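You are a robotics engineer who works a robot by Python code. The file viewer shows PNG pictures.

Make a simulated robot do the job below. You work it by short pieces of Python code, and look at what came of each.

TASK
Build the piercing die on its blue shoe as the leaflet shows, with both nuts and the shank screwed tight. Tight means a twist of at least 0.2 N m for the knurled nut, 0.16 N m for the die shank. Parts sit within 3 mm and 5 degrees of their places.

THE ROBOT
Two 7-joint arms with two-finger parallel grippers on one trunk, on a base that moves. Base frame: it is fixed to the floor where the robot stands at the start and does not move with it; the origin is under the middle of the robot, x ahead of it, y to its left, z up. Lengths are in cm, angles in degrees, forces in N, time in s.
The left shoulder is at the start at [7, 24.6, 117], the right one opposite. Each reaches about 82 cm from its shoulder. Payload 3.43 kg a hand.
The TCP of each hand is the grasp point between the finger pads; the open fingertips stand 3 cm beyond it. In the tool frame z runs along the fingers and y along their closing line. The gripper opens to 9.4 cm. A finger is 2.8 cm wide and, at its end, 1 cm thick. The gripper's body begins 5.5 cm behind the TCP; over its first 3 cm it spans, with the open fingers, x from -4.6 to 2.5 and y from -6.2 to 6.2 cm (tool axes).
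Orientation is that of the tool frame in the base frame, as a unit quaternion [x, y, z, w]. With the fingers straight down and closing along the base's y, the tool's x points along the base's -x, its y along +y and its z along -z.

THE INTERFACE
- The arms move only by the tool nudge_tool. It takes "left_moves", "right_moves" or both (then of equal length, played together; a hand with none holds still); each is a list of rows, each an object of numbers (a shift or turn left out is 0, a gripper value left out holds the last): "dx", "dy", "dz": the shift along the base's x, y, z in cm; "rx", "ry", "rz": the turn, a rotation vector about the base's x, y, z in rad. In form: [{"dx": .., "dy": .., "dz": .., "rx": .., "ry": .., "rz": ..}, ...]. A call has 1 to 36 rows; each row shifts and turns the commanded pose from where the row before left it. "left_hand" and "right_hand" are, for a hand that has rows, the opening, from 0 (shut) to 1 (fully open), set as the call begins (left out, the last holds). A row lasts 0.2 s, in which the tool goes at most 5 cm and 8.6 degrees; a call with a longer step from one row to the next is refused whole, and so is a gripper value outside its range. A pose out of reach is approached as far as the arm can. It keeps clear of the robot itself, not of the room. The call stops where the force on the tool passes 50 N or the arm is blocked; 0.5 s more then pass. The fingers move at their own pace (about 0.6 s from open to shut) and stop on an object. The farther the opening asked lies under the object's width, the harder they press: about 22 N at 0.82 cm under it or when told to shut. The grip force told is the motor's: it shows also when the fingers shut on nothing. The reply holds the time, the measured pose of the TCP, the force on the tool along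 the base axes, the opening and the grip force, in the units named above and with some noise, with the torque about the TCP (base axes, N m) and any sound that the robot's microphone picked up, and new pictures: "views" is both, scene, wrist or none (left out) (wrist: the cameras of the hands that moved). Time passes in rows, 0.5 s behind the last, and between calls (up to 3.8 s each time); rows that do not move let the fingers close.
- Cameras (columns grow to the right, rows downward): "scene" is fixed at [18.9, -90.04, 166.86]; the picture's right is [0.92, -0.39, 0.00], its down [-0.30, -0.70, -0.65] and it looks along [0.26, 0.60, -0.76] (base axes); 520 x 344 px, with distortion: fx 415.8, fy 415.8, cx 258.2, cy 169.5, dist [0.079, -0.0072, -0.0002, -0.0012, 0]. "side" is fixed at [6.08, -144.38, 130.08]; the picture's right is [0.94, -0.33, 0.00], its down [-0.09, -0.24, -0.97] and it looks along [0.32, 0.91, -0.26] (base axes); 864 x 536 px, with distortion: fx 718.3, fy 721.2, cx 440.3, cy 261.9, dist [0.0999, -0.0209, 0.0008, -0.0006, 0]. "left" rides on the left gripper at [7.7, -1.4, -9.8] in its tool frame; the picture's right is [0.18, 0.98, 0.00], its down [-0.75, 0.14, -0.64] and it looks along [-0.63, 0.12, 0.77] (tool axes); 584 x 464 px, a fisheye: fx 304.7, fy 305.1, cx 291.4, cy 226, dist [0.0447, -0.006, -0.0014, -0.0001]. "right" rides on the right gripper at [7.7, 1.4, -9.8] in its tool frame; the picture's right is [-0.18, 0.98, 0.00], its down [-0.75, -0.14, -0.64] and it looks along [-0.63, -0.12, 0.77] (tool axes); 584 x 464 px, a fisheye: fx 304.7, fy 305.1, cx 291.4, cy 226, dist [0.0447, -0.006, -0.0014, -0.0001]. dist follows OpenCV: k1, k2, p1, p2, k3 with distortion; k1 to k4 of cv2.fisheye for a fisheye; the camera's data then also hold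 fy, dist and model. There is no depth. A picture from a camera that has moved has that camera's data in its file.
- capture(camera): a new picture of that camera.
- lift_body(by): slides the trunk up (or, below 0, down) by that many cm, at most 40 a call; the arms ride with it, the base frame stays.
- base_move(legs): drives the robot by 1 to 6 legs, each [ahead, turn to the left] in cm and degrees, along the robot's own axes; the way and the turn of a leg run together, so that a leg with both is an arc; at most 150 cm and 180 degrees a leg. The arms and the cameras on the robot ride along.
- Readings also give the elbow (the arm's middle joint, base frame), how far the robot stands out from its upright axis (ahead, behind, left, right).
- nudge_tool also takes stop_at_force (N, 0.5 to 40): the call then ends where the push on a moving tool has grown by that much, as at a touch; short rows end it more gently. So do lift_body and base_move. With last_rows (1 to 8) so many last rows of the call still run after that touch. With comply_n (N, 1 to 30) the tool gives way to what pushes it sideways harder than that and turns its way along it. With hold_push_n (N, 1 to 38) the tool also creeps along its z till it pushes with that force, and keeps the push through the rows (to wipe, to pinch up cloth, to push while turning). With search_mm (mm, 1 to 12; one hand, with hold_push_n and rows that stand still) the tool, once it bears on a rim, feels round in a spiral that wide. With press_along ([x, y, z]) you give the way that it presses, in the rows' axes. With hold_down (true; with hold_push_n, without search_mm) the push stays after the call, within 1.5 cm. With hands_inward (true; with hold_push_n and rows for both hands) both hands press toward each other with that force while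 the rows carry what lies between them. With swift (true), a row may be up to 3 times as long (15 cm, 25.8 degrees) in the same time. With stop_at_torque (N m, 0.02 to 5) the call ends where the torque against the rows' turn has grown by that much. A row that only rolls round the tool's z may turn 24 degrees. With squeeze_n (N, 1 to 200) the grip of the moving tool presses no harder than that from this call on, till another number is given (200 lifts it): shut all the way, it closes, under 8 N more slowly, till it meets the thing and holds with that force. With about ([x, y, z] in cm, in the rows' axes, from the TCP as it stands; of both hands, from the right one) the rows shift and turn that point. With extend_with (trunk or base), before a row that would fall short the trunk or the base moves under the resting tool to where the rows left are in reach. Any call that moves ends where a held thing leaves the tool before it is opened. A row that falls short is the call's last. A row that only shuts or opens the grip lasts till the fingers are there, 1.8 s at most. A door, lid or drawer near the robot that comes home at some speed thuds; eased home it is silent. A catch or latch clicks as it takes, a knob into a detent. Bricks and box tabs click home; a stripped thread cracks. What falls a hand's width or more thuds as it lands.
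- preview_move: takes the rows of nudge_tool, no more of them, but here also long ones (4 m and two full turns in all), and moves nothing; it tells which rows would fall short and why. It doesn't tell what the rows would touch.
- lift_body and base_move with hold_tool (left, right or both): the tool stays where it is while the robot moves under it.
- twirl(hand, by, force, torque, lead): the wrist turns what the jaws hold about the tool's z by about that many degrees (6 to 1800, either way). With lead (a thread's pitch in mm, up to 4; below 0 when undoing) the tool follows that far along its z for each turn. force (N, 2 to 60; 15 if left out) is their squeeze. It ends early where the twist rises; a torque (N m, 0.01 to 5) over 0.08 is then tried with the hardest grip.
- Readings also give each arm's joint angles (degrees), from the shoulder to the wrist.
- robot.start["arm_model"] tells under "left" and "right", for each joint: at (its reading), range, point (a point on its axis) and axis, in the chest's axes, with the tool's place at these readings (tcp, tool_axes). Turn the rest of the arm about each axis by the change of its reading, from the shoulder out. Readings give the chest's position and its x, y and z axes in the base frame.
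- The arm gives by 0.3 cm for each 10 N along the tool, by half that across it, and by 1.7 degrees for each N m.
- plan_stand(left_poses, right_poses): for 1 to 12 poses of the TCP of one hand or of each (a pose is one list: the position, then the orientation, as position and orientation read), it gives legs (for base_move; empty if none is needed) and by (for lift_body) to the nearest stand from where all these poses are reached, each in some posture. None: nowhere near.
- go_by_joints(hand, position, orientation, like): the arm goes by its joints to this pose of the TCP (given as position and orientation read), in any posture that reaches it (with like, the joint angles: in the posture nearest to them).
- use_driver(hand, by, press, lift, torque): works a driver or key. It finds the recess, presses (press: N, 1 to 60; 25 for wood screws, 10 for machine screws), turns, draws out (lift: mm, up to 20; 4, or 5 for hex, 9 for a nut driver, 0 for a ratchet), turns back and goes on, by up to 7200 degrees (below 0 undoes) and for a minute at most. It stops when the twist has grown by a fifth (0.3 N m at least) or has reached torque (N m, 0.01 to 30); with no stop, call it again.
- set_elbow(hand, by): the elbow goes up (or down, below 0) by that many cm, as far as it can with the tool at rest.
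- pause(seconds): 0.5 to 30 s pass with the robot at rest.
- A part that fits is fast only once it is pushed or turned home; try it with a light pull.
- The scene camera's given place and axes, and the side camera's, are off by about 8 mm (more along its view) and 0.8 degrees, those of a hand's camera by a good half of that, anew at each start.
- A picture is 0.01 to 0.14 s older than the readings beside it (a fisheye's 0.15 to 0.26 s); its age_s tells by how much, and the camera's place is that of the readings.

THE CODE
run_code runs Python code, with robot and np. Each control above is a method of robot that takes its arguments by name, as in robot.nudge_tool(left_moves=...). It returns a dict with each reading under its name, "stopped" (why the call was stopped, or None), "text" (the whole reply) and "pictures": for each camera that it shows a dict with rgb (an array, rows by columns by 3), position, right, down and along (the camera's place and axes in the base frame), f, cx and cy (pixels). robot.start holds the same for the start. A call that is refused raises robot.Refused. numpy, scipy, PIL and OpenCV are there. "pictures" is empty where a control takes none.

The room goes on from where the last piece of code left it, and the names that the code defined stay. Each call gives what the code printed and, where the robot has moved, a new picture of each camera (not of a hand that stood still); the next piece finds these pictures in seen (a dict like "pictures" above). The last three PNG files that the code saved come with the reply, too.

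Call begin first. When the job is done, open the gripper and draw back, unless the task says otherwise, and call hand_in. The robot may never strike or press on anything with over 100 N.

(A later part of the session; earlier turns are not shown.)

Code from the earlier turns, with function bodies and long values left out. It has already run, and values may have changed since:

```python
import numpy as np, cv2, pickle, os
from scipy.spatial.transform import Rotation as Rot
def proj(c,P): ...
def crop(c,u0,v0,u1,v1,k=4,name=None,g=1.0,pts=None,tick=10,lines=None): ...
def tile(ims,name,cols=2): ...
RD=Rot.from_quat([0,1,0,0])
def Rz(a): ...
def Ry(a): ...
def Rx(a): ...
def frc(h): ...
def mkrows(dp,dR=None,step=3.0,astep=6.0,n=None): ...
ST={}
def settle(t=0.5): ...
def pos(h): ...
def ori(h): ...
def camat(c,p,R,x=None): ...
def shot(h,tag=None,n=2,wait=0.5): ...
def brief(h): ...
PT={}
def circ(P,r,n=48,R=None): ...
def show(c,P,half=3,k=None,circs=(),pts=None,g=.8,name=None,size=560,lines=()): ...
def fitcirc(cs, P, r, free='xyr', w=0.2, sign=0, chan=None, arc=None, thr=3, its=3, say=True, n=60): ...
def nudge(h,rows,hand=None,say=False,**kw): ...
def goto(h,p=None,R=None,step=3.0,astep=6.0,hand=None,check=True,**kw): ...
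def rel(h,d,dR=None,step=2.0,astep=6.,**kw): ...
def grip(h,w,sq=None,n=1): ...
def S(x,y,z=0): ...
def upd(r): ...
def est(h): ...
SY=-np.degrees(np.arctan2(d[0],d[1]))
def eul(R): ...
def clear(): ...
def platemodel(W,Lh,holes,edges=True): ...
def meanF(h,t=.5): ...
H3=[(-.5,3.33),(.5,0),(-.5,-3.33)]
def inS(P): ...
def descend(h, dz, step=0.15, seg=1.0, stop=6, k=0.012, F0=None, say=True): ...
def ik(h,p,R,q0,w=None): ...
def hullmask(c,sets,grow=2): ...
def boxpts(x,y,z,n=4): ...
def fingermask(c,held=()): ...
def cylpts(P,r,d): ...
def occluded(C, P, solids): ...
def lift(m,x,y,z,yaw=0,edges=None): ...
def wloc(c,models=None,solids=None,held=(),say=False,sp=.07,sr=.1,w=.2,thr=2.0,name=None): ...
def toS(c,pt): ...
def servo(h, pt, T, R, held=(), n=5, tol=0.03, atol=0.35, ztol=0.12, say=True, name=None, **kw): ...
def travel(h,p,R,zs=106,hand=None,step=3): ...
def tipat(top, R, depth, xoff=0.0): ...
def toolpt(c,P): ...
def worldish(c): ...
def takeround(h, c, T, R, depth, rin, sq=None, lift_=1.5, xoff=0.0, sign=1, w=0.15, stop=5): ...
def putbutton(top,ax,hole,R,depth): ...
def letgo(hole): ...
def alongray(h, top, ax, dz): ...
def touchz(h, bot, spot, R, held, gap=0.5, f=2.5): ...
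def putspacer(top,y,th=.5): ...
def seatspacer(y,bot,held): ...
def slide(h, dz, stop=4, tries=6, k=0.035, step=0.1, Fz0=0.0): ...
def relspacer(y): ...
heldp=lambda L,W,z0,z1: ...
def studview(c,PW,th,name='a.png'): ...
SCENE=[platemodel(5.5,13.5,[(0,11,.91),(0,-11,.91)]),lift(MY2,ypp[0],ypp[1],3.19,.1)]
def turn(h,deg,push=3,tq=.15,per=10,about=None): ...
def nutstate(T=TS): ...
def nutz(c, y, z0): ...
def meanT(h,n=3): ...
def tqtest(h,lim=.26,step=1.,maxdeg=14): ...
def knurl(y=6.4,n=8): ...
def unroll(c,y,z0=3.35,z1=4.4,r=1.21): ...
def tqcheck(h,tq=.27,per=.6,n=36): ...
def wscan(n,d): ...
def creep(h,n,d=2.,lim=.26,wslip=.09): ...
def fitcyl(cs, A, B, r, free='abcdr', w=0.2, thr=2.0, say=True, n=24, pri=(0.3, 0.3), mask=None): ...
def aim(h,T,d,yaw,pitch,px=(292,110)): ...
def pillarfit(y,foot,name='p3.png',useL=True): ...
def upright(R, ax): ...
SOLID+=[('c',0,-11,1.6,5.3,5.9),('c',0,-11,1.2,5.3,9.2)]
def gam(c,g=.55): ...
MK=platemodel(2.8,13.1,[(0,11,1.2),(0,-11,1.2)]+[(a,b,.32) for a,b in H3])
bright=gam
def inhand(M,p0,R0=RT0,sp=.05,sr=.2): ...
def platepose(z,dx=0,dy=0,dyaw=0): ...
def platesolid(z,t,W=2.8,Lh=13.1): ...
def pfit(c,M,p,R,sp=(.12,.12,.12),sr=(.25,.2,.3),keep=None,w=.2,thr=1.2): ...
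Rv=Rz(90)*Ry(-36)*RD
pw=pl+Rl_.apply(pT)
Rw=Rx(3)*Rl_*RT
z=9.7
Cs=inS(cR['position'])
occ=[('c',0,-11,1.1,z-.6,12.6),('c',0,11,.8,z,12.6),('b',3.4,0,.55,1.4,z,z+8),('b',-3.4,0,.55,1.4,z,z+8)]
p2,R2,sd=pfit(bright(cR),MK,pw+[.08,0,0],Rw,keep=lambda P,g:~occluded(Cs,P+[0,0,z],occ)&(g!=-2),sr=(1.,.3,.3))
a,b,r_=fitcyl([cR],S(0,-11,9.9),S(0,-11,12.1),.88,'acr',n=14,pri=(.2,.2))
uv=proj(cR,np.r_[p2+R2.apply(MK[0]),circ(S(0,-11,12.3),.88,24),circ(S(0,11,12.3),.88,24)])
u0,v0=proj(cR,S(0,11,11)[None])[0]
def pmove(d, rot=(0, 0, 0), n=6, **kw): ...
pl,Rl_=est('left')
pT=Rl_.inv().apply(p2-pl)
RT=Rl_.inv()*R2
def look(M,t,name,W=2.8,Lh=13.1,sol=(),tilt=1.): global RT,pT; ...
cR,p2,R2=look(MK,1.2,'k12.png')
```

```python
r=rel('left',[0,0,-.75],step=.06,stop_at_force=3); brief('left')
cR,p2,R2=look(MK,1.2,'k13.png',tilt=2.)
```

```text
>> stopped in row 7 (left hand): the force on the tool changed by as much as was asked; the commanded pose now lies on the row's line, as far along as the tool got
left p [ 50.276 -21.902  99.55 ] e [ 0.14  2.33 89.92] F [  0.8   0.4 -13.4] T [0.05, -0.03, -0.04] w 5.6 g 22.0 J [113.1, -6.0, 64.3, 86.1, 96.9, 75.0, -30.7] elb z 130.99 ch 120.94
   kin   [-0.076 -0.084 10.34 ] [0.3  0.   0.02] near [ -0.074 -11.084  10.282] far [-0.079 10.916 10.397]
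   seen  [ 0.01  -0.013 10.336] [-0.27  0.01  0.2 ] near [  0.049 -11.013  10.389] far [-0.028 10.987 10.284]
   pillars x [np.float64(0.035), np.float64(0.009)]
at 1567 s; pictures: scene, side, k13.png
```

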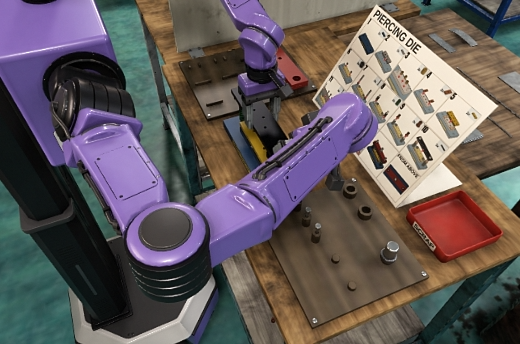

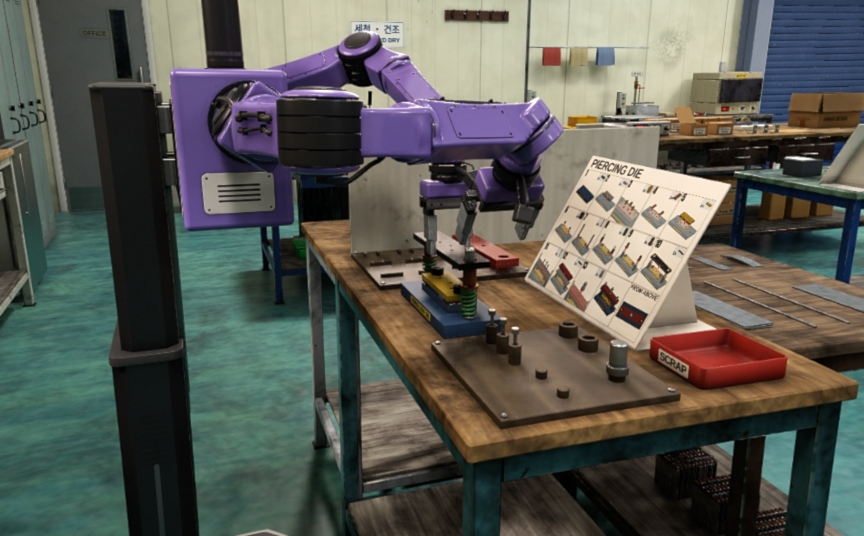

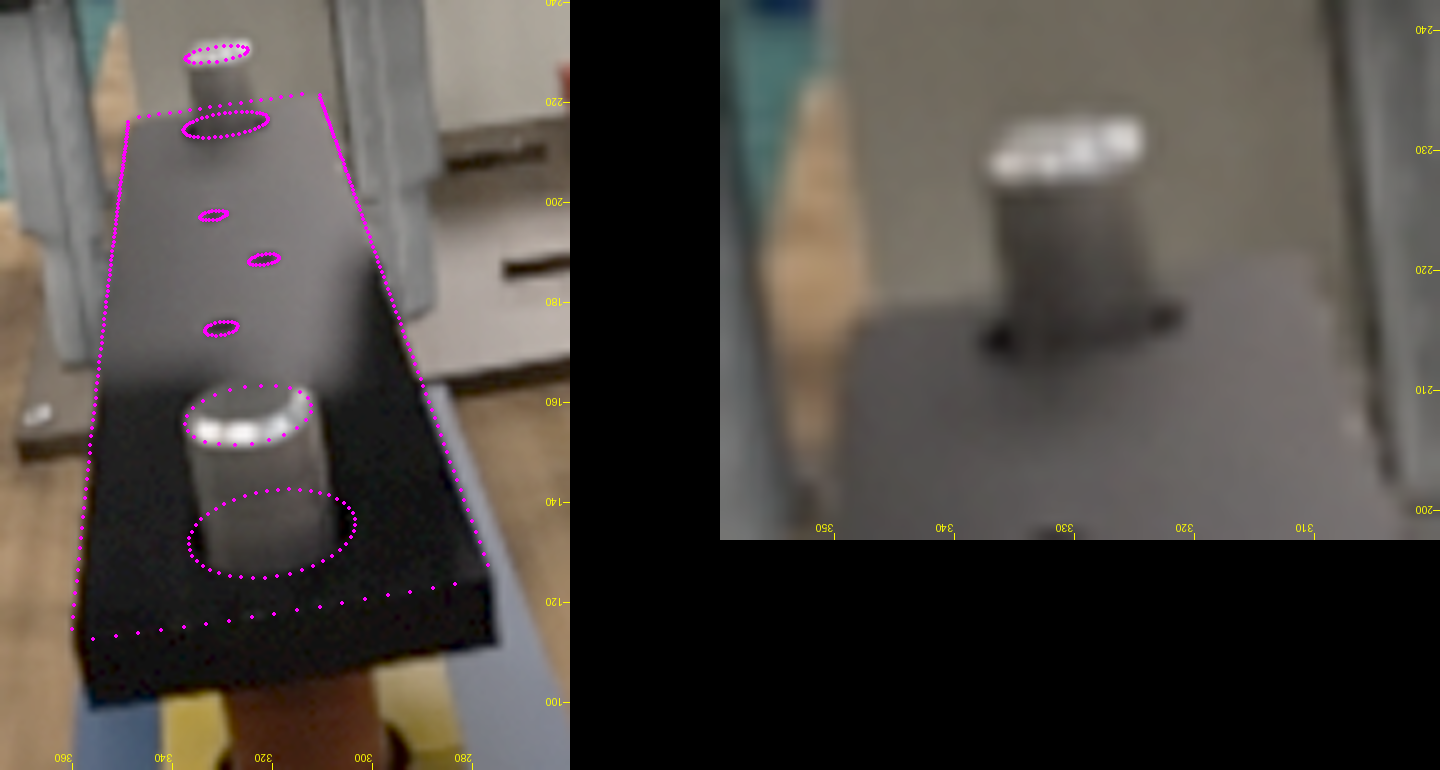

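```python
for i in range(5):
    rel('left',[0,0,-.08]); F=meanF('left'); print(pos('left'),F,ST['left_wrist_torque'])
    if F[2]>-5: break
cR,p2,R2=look(MK,1.2,'k14.png',tilt=2.)
```

```text
[ 50.29  -21.927  99.547] [ 0.3  2.7 -9.8] [-0.01, -0.05, -0.23]
[ 50.359 -21.874  99.457] [  1.    1.1 -12. ] [0.05, -0.01, -0.22]
[ 50.317 -21.912  99.237] [  1.9   1.9 -11.6] [0.04, -0.02, -0.17]
[ 50.317 -21.912  99.237] [  1.1   2.5 -11.6] [0.09, 0.0, -0.21]
[ 50.313 -21.868  99.154] [ -0.3   0.1 -11.8] [0.03, -0.01, -0.17]
   kin   [-0.027  0.002  9.939] [ 0.34 -0.01  0.24] near [  0.019 -10.998   9.875] far [-0.074 11.002 10.004]
   seen  [-0.005  0.047  9.894] [-0.22  0.    0.32] near [  0.056 -10.953   9.936] far [-0.067 11.047  9.852]
   pillars x [np.float64(0.008), np.float64(-0.023)]
at 1572 s; pictures: scene, left, side, k14.png
```

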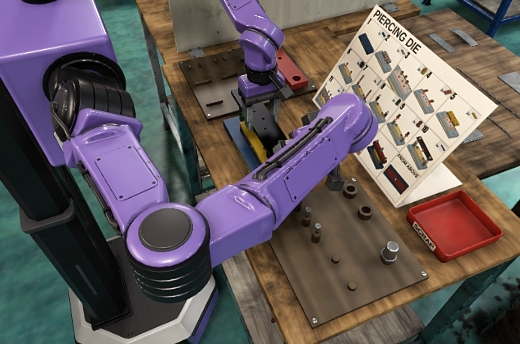

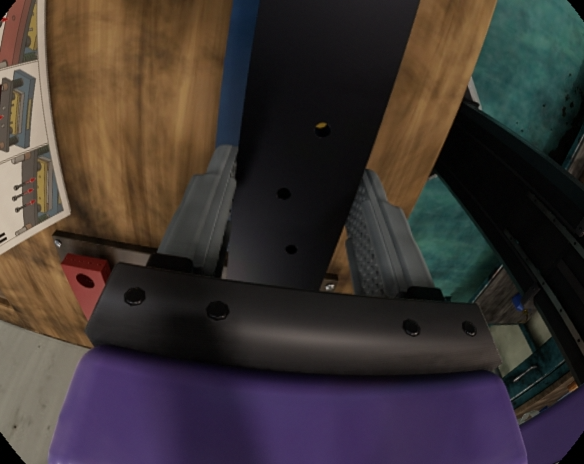

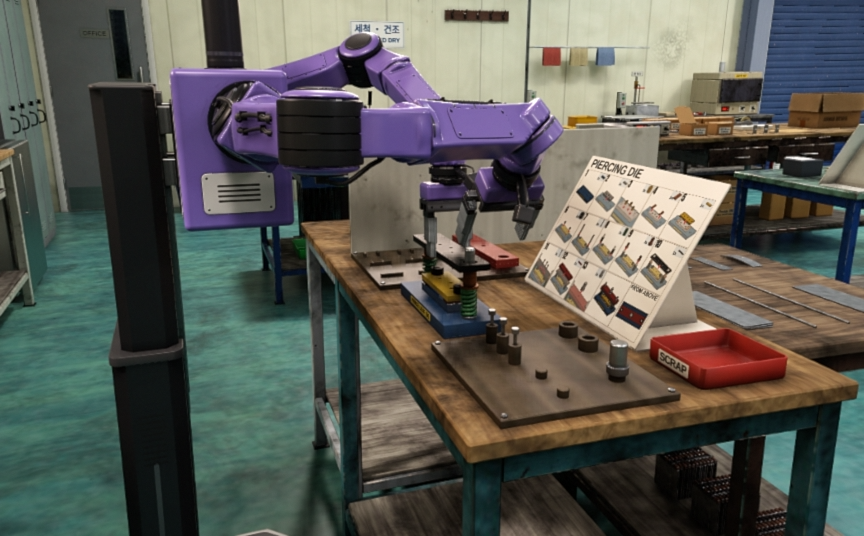

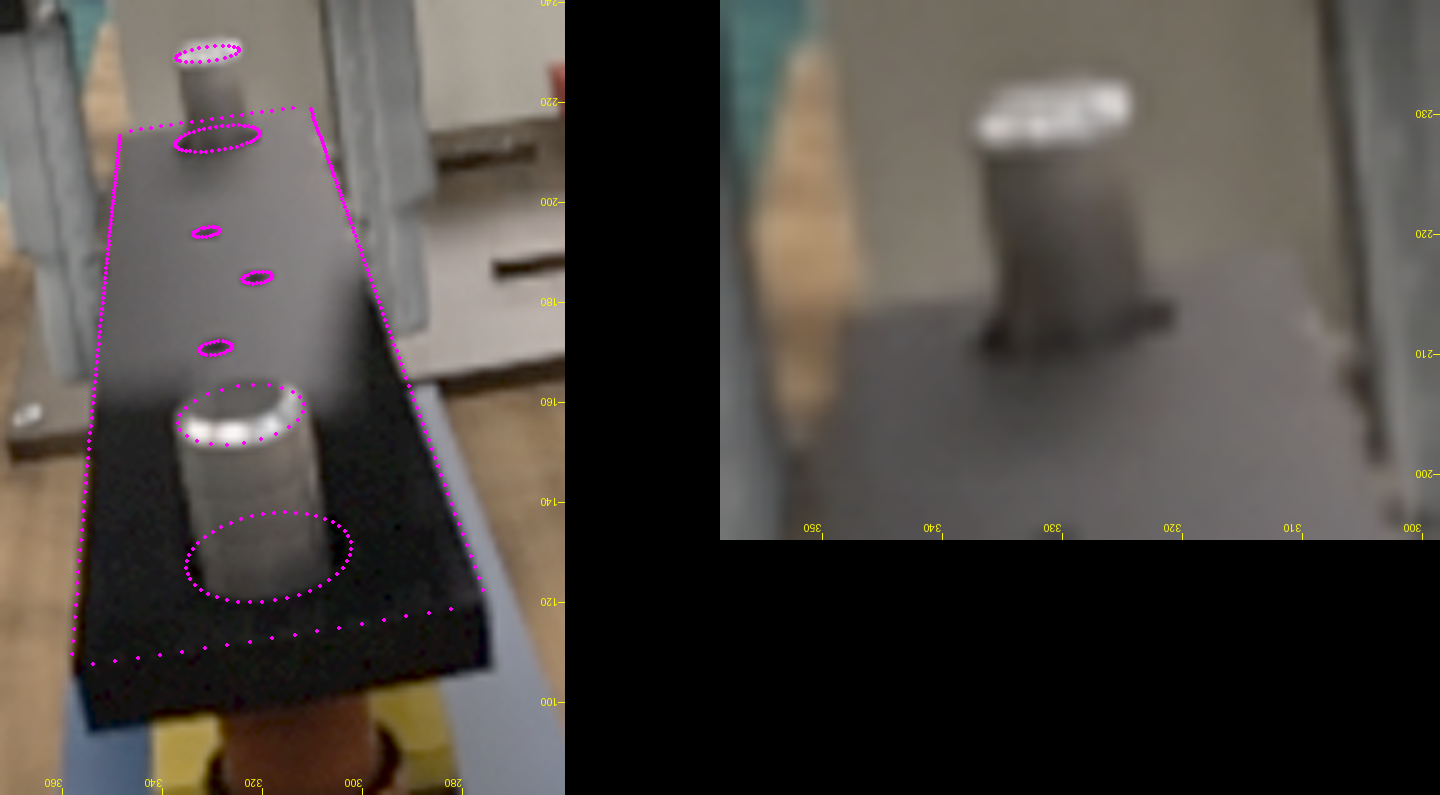

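```python
pmove([0,0,0],(0.1,0,-.35),n=1)
for i in range(3):
    r=rel('left',[0,0,-.8],step=.08,stop_at_force=4); print(pos('left'),frc('left'),ST['left_wrist_torque'])
    cR,p2,R2=look(MK,1.2,'k15.png',tilt=2.)
    if r['stopped'] or abs(R2.as_euler('xyz',degrees=True)[0])>1.2: break
```

```text
[ 50.282 -21.891  98.332] [ -0.2   0.4 -12.2] [0.01, -0.03, -0.03]
   kin   [-0.062 -0.02   9.116] [0.36 0.1  0.13] near [ -0.036 -11.02    9.047] far [-0.088 10.979  9.185]
   seen  [-0.007  0.02   9.085] [-0.3   0.09  0.28] near [  0.047 -10.979   9.142] far [-0.061 11.02   9.028]
   pillars x [np.float64(-0.001), np.float64(-0.012)]
[ 50.337 -21.883  97.537] [  0.3   2.5 -12.1] [0.03, -0.06, -0.04]
   kin   [-0.056 -0.047  8.3  ] [0.39 0.08 0.22] near [ -0.015 -11.047   8.226] far [-0.098 10.953  8.375]
   seen  [-0.021  0.016  8.281] [-0.12  0.08  0.32] near [  0.04  -10.984   8.304] far [-0.083 11.016  8.259]
   pillars x [np.float64(-0.006), np.float64(-0.043)]
[ 50.324 -21.904  96.726] [ -0.1   1.  -12.3] [0.01, -0.02, -0.04]
   kin   [-0.02  -0.035  7.51 ] [0.31 0.13 0.21] near [  0.019 -11.034   7.449] far [-0.06  10.965  7.57 ]
   seen  [-0.007 -0.016  7.456] [0.22 0.11 0.14] near [  0.021 -11.015   7.413] far [-0.034 10.984  7.498]
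   pillars x [np.float64(-0.012), np.float64(-0.049)]
at 1580 s; pictures: scene, left, side, k15.png
```

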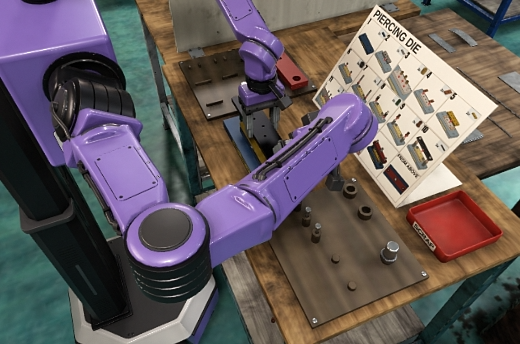

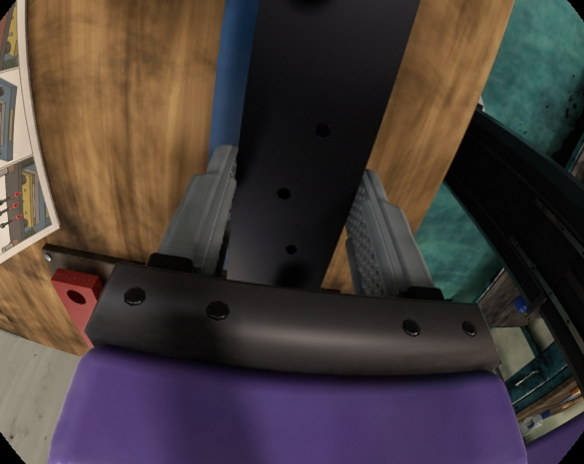

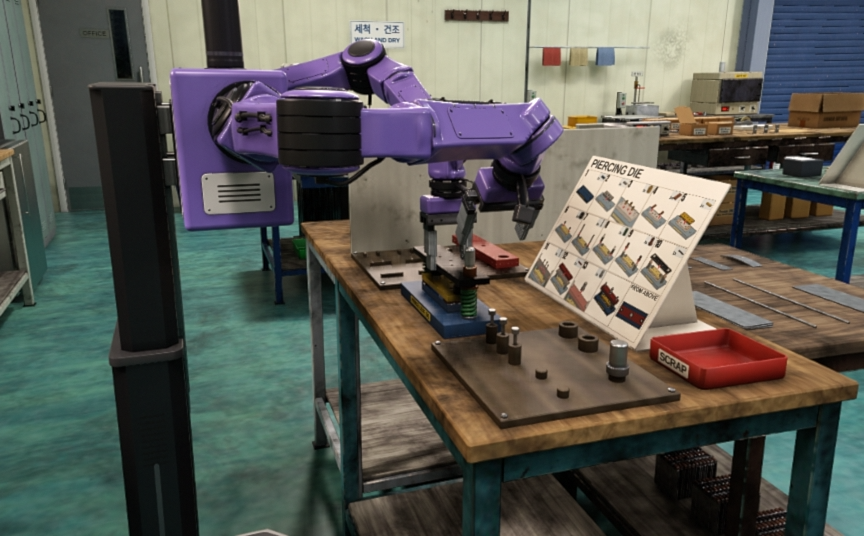

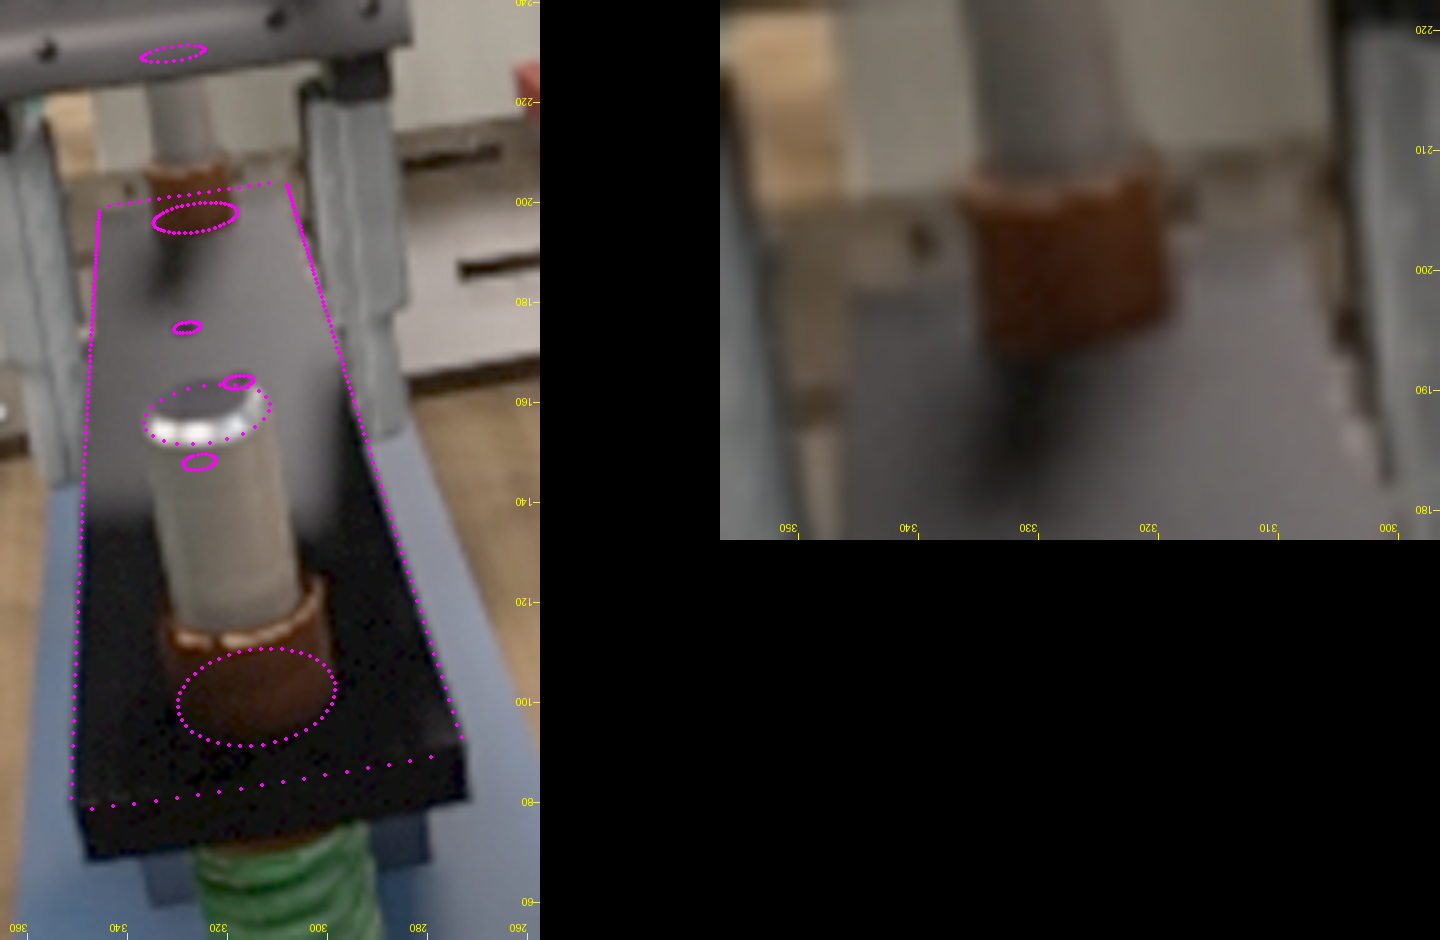

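```python
r=rel('left',[0,0,-.9],step=.06,stop_at_force=5); print(pos('left'),frc('left'))
for i in range(10):
    F=meanF('left'); print(pos('left'),F,ST['left_wrist_torque'])
    if F[2]>-1: break
    rel('left',[0,0,-.1])
cR,p2,R2=look(MK,1.2,'k16.png',tilt=2.)
assert inS(p2)[2]<7.25
grip('left',7.0); r=rel('left',[0,0,3],step=.5,stop_at_force=4); brief('left')
goto('left',[50.3,-21.9,105],Rz(90)*RD); 
zK=inS(p2)[2]; print(zK)
```

```text
>> stopped in row 11 (left hand): the force on the tool changed by as much as was asked; the commanded pose now lies on the row's line, as far along as the tool got
[ 50.332 -21.94   96.499] [ -0.5   0.6 -10.4]
[ 50.312 -21.888  96.479] [ -0.1   0.5 -10.6] [0.23, -0.01, -0.03]
[ 50.314 -21.888  96.479] [  0.2   0.3 -10.9] [0.19, 0.01, -0.03]
[ 50.357 -21.925  96.478] [ 1.6 -0.2 -4.7] [0.2, -0.1, 0.01]
[ 50.357 -21.925  96.413] [ 1.5  0.3 -2.4] [0.2, -0.11, -0.04]
[ 50.344 -21.921  96.365] [ 2.3 -1.5 -0.1] [0.23, -0.15, -0.03]
   kin   [ 0.005 -0.044  7.151] [ 0.53 -0.06  0.16] near [  0.035 -11.043   7.049] far [-0.025 10.956  7.253]
   seen  [-0.023  0.018  7.156] [ 0.48 -0.07  0.22] near [  0.019 -10.981   7.065] far [-0.064 11.018  7.248]
   pillars x [np.float64(-0.005), np.float64(-0.009)]
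left p [ 50.337 -21.959  98.909] e [ 0.03  2.08 89.92] F [-1.  -0.4 -0.5] T [0.01, -0.02, 0.02] w 6.98 g 0.0 J [112.1, -6.4, 64.1, 85.6, 95.9, 75.0, -30.4] elb z 130.33 ch 120.98
7.1562462928955455
at 1593 s; pictures: scene, left, side, k16.png
```

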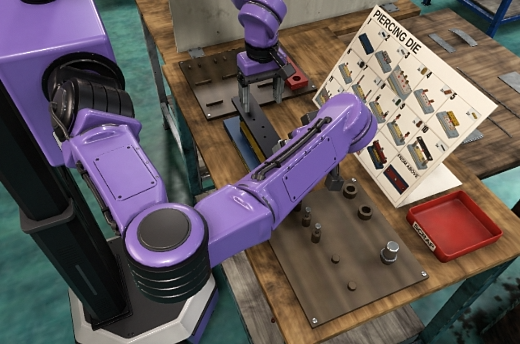

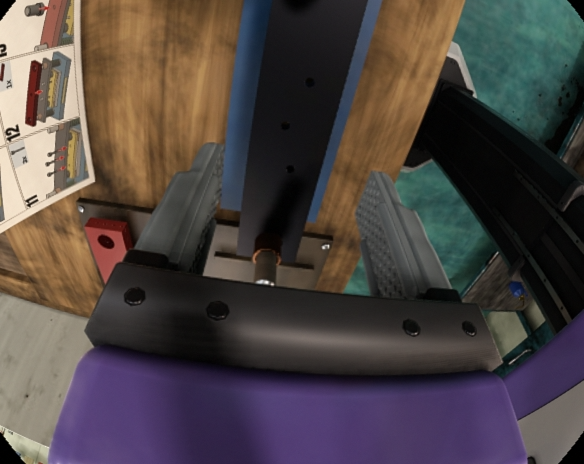

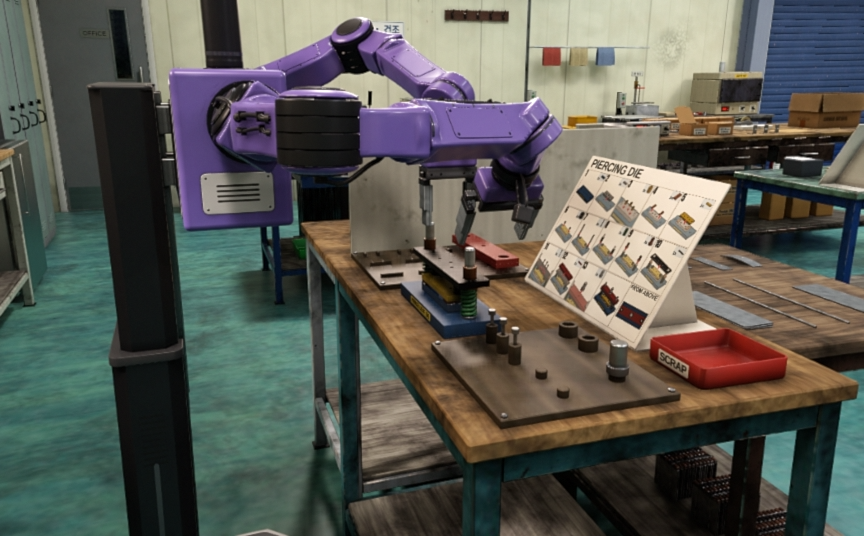

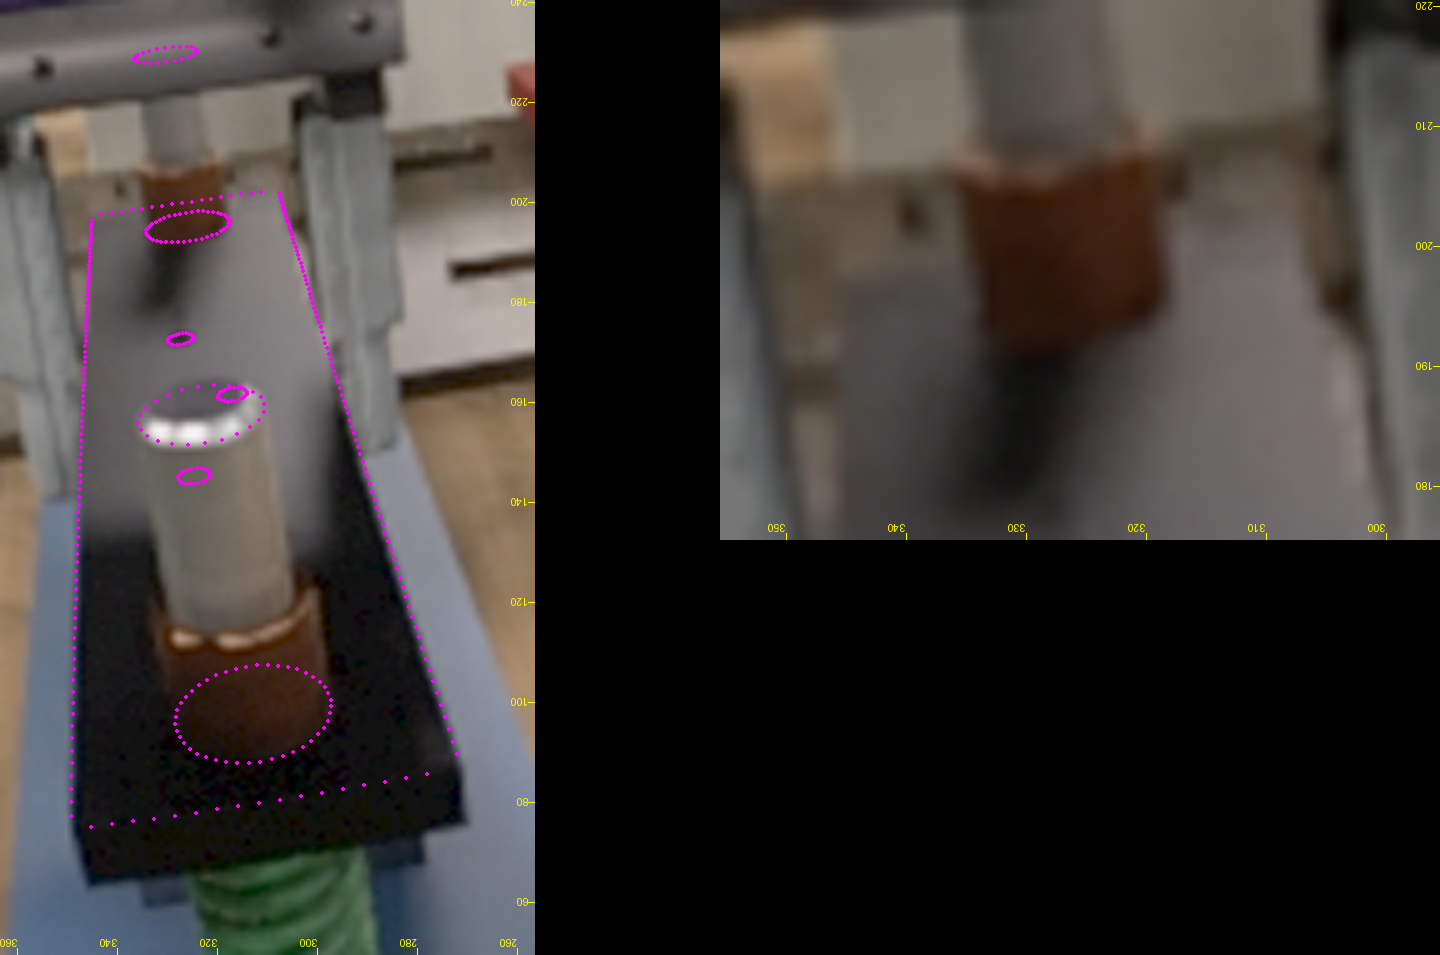

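```python
goto('right',[51,-46,109],Rz(90)*Ry(-15)*RD)
goto('left',[52,-10,107],Rz(110)*RD); goto('left',[53,2,107],Rz(180)*RD); goto('left',[52,4,106],Rz(265)*RD,hand=1.0); print(clear())
goto('left',[49.9,2.5,100.5],Rz(270)*Ry(-40)*RD); brief('left'); print(clear())
goto('right',[50,-42,109],Rz(40)*RD); goto('right',[50,-34,107],RD); 
r=upd(robot.set_elbow(hand='right',by=12)); brief('right')
SOLID+=[('b',0,0,2.8,13.1,5.85,7.1)]
goto('right',[47,-22,105],Ry(-18)*RD); brief('right')
c1=wloc(shot('right'),say=True); cL=wloc(shot('left'),say=True)
Cs=inS(c1['position']); keep=lambda P,g:~occluded(Cs,P+[0,0,7.15],[('c',0,11,1.1,7,12.6),('c',0,-11,1.1,7,12.6)])&((g>1)|(g<0))
pK,RK,sd=pfit(bright(c1),MK,S(0,0,7.15),Rz(SY),keep=keep,sr=(.5,.2,.3),sp=(.07,.07,.15)); print(inS(pK),RK.as_euler('xyz',degrees=True)-[0,0,SY],sd)
uv=proj(c1,pK+RK.apply(MK[0]))
crop(c1,100,20,500,200,4,None,.55,uv,20).rotate(180).save('k17.png')
show(cL,S(0,11,6),5,size=800,g=.6).rotate(180).save('k18.png')
```

```text
23.2
left p [ 49.866   2.445 100.537] e [ -0.03 -39.9  -89.7 ] F [ 0.8  0.3 -0.7] T [0.01, 0.01, 0.01] w 9.41 g 0.1 J [117.0, 63.0, 50.0, 124.8, 111.4, 46.6, 115.9] elb z 126.16 ch 121.02
10.0
right p [ 50.081 -34.053 107.064] e [0.06 0.03 0.  ] F [ 0.4  0.3 -0.3] T [-0.01, 0.01, -0.01] w 9.39 g 0.0 J [165.6, 21.7, 9.4, 124.8, -16.9, -56.2, 41.9] elb z 146.61 ch 121.05
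right p [ 46.844 -21.914 105.078] e [  0.17 -17.71  -0.32] F [-0.5 -0.5 -0.2] T [0.0, -0.02, 0.0] w 9.39 g 0.2 J [169.7, 2.9, 27.9, 138.3, -34.8, -26.6, 70.4] elb z 149.18 ch 121.04
   wloc n 142 mad px 0.11 corr [0.129 0.026 0.03  0.023 0.445 0.076] sd [0.058 0.033 0.012]
   wloc n 178 mad px 0.13 corr [ 0.017 -0.08   0.014  0.057 -0.06   0.067] sd [0.029 0.023 0.025]
[-0.08  -0.054  7.255] [-0.12   0.264  0.218] [0.026 0.013 0.033 0.149 0.18  0.112]
at 1614 s; pictures: scene, right, left, side, k17.png, k18.png
```

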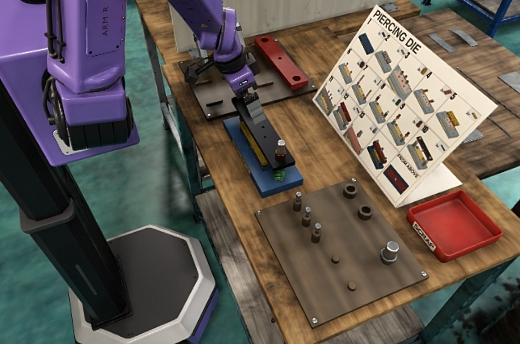

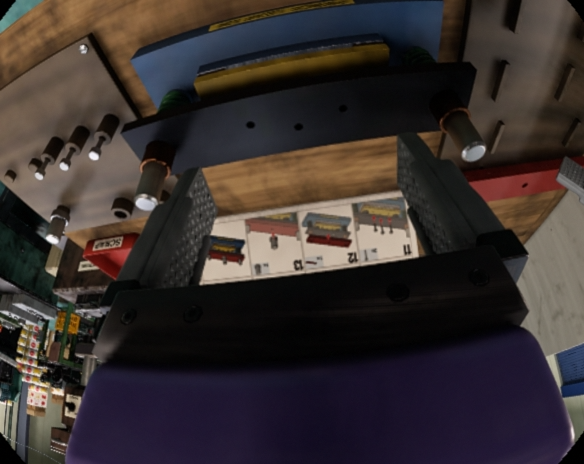

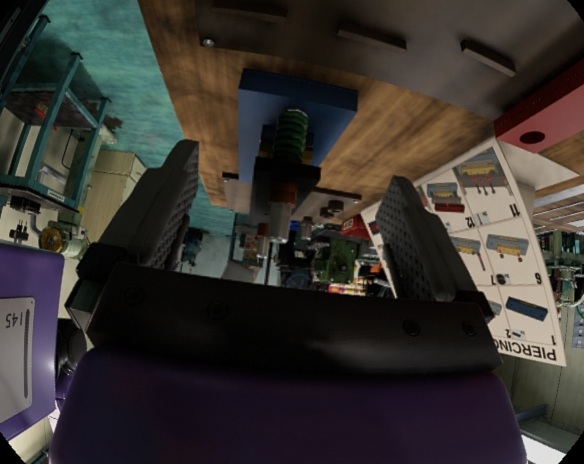

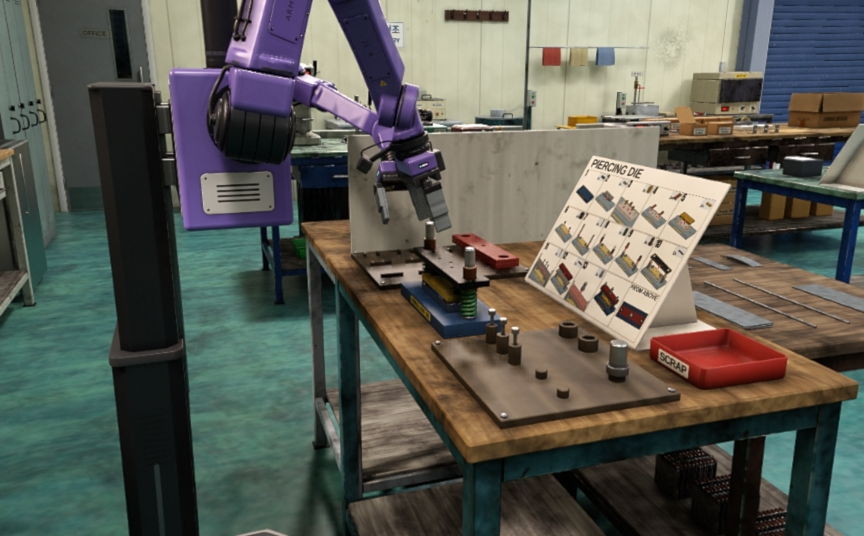

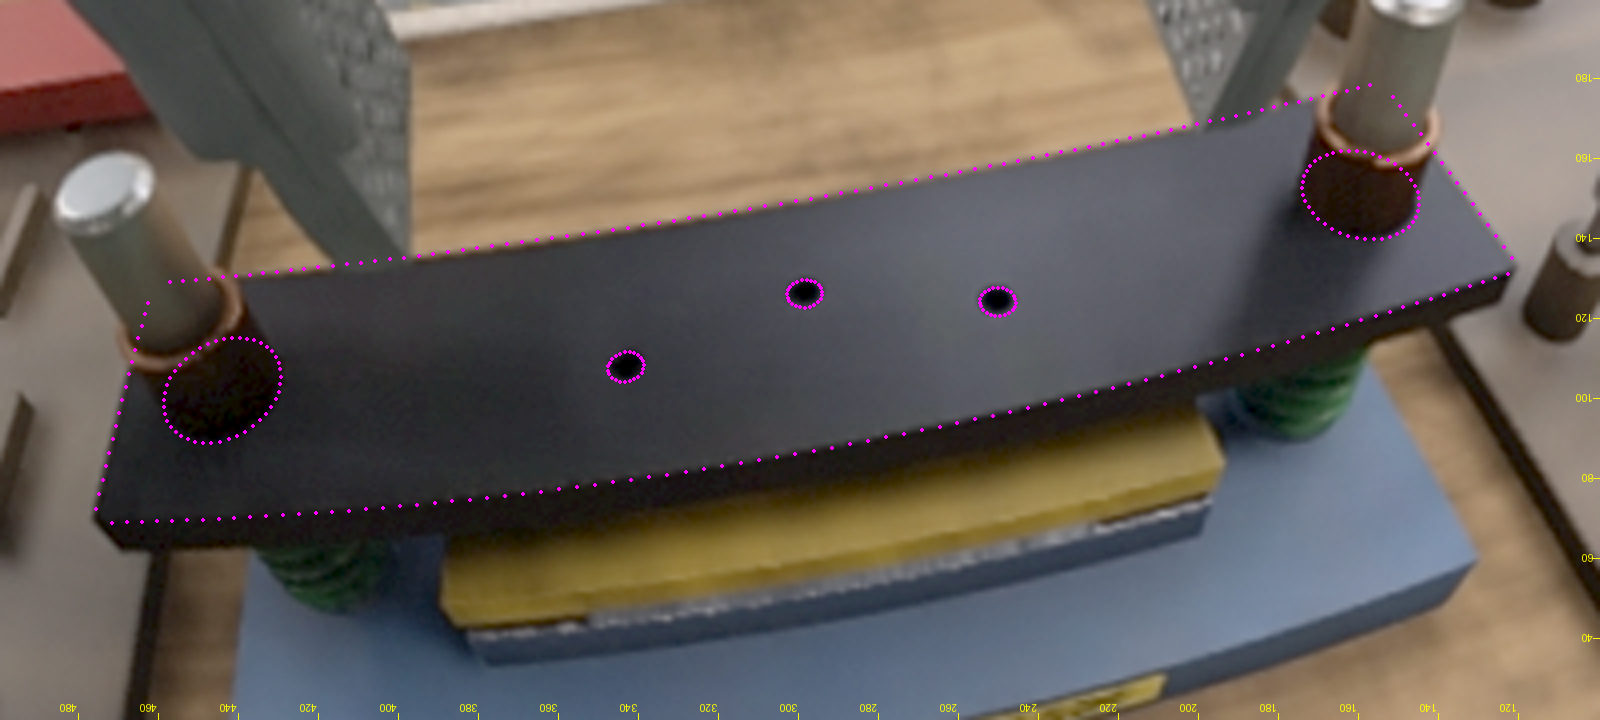

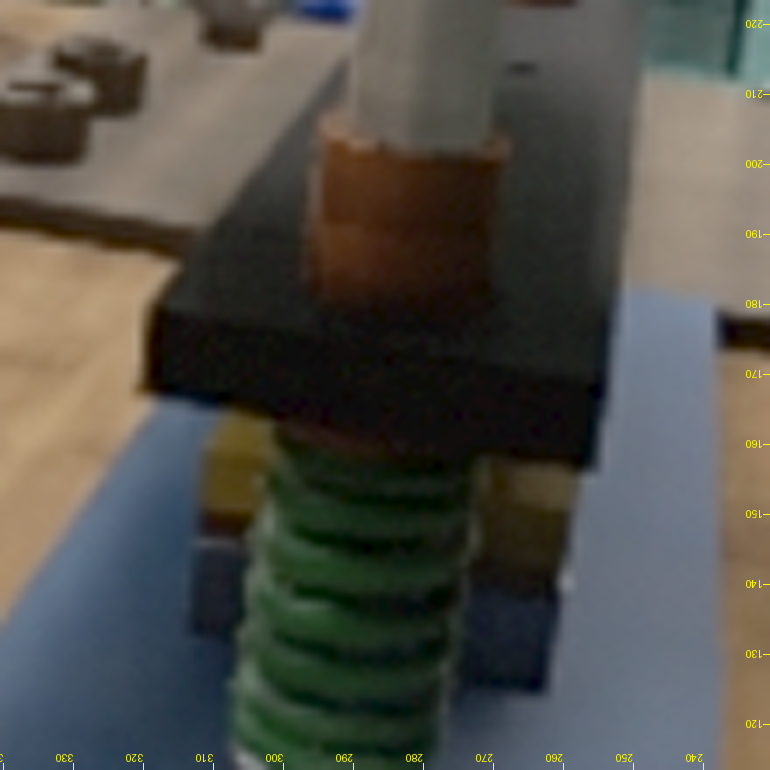

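```python
BK=[c1]
for p,R in [([50.4,-22,101],RD),([49,-24,104.5],Rz(40)*RD)]:
    if p[2]<104: goto('right',[50.4,-22,105],R)
    goto('right',p,R); BK.append(wloc(shot('right'),say=True))
    if p[2]<104: goto('right',[50.4,-22,105],R)
for c in BK:
    Cs=inS(c['position']); keep=lambda P,g:~occluded(Cs,P+[0,0,7.15],[('c',0,11,1.1,7,12.6),('c',0,-11,1.1,7,12.6)])&((g>1)|(g<0))
    pK,RK,sd=pfit(bright(c),MK,S(0,0,7.15),Rz(SY),keep=keep,sr=(.1,.1,.3),sp=(.1,.1,.03)); print(inS(pK),RK.as_euler('xyz',degrees=True)-[0,0,SY],sd)
for a,b in H3:
    x=fitcirc([bright(c) for c in BK],S(a-.03,b,7.15),.3,'xyzr',.15,sign=1,say=False); print(inS(x[:3]),x[3])
T=np.array(PT['pun3']); print(T)
travel('right',[T[0],T[1],97.5],RD,zs=106,hand=2.4/9.4); c=shot('right'); brief('right')
x=fitcirc([c],[T[0],T[1],91.75],.6,'xyr',.15,sign=-1); 
show(c,T-[0,0,1.5],2.5,size=800,g=.7,circs=[(x[:3],x[3]),(x[:3]-[0,0,.5],x[3])],name='n1.png');
```

```text
wloc n 72 mad px 0.12 corr [ 0.207 -0.006  0.014  0.003  0.    -0.008] sd [0.019 0.031 0.014]
   wloc n 38 mad px 0.08 corr [ 0.095  0.011 -0.012  0.018 -0.02   0.593] sd [0.03  0.036 0.07 ]
[-0.019 -0.061  7.172] [-0.037  0.058  0.269] [0.02  0.012 0.026 0.092 0.098 0.08 ]
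[ 0.027 -0.018  7.172] [0.032 0.017 0.015] [0.024 0.016 0.025 0.092 0.1   0.15 ]
[-0.068 -0.099  7.16 ] [-0.09   0.023  0.687] [0.012 0.014 0.025 0.093 0.099 0.079]
[-0.598  3.219  7.278] 0.26707678024437936
[ 0.511 -0.051  7.164] 0.2653559563421224
[-0.49  -3.412  7.18 ] 0.27185067550855585
[ 50.698 -50.901  91.786]
right p [ 50.784 -50.936  97.648] e [ 0.17 -0.06  0.  ] F [-0.7 -0.4 -0.3] T [-0.03, -0.01, 0.02] w 2.39 g 0.0 J [153.7, 86.2, 18.1, 115.3, -60.8, -97.1, 56.5] elb z 121.8 ch 120.54
   circle [ 50.779 -50.916  91.75    0.577] n 60 mad 0.015
at 1628 s; pictures: scene, right, side, n1.png
```

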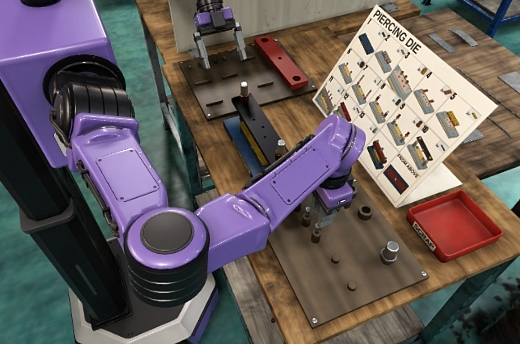

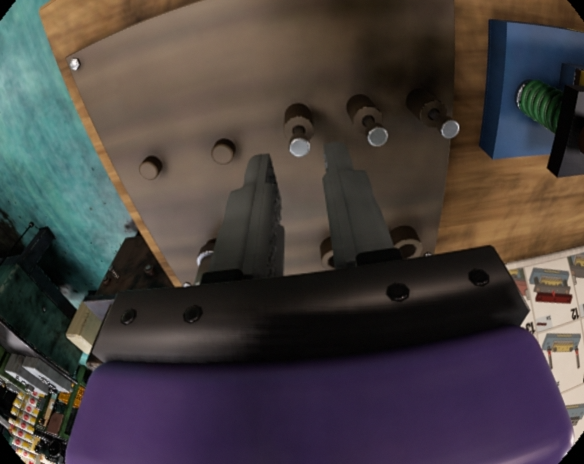

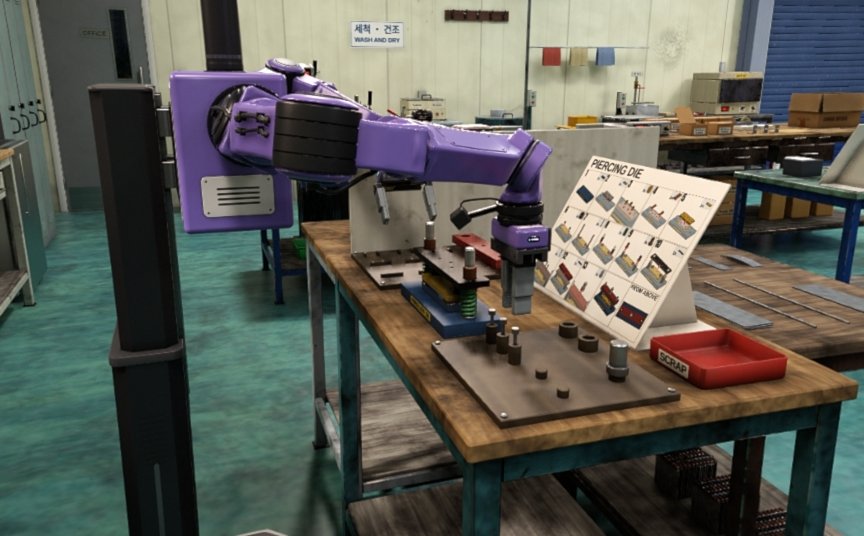

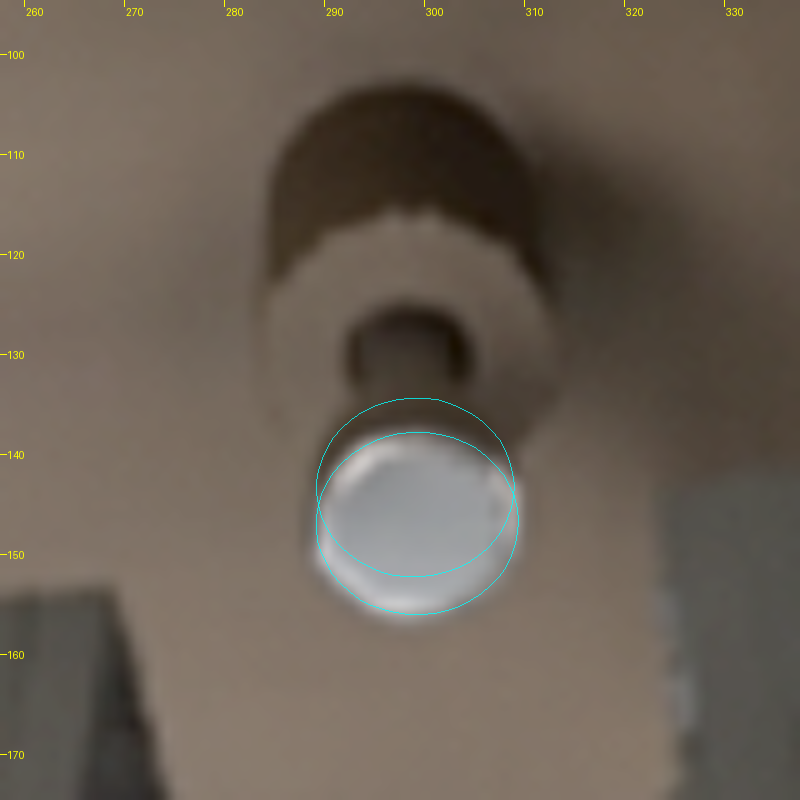

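```python
MKs=platemodel(2.8,13.1,[(a,b,.29) for a,b in H3])
KP=np.array([-.02,-.02,7.15]); KY=.2
SCENE0=SCENE; SCENE=[lift(MKs,*KP,KY)]
SOLID=[('c',0,11,.9,0,12.6),('c',0,-11,.9,0,12.6),('c',0,11,1.2,5,9.2),('c',0,-11,1.2,5,9.2)]
HK=[KP+Rz(KY).apply([a,b,0]) for a,b in H3]
def takepunch(c,T):
    r=rel('right',tipat(T,RD,.75)-c['p'],RD*c['R'].inv(),step=.4,stop_at_force=4); assert not r['stopped']
    settle(); pg,Rg=est('right'); grip('right',0); brief('right')
    r=rel('right',[0,0,1.5],step=.15,stop_at_force=4); assert not r['stopped']
    r=rel('right',[0,0,3.0],step=.3,stop_at_force=4); assert not r['stopped']; brief('right')
    c=shot('right'); k=camat(c,np.zeros(3),Rg); zt=T[2]-pg[2]
    x=fitcirc([k],[T[0]-pg[0],T[1]-pg[1],zt],.58,'xy',.15,sign=-1,arc=[(-50,50),(130,230)])
    return k,x,Rg
T=np.array([x[0],x[1],91.77])
k,xx,Rg=takepunch(c,T)
show(k,xx[:3]-[0,0,2.5],2.5,size=900,g=.7,circs=[(xx[:3],.58),(xx[:3]-[0,0,5.5],.27)],name='n2.png');
```

```text
right p [ 50.785 -50.883  94.073] e [-0.36  0.15  0.17] F [0.4 0.4 0.2] T [-0.03, 0.02, 0.04] w 1.06 g 21.8 J [147.3, 81.7, 16.7, 114.1, -65.3, -86.3, 52.9] elb z 123.18 ch 120.54
right p [ 50.788 -50.867  98.599] e [-0.24  0.1   0.01] F [ 0.6  0.1 -1. ] T [-0.01, -0.02, -0.03] w 1.06 g 21.7 J [154.4, 86.4, 19.7, 115.6, -58.8, -100.4, 58.2] elb z 121.37 ch 120.24
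   circle [ 0.002  0.039 -2.322  0.58 ] n 25 mad 0.010
at 1637 s; pictures: scene, right, side, n2.png
```

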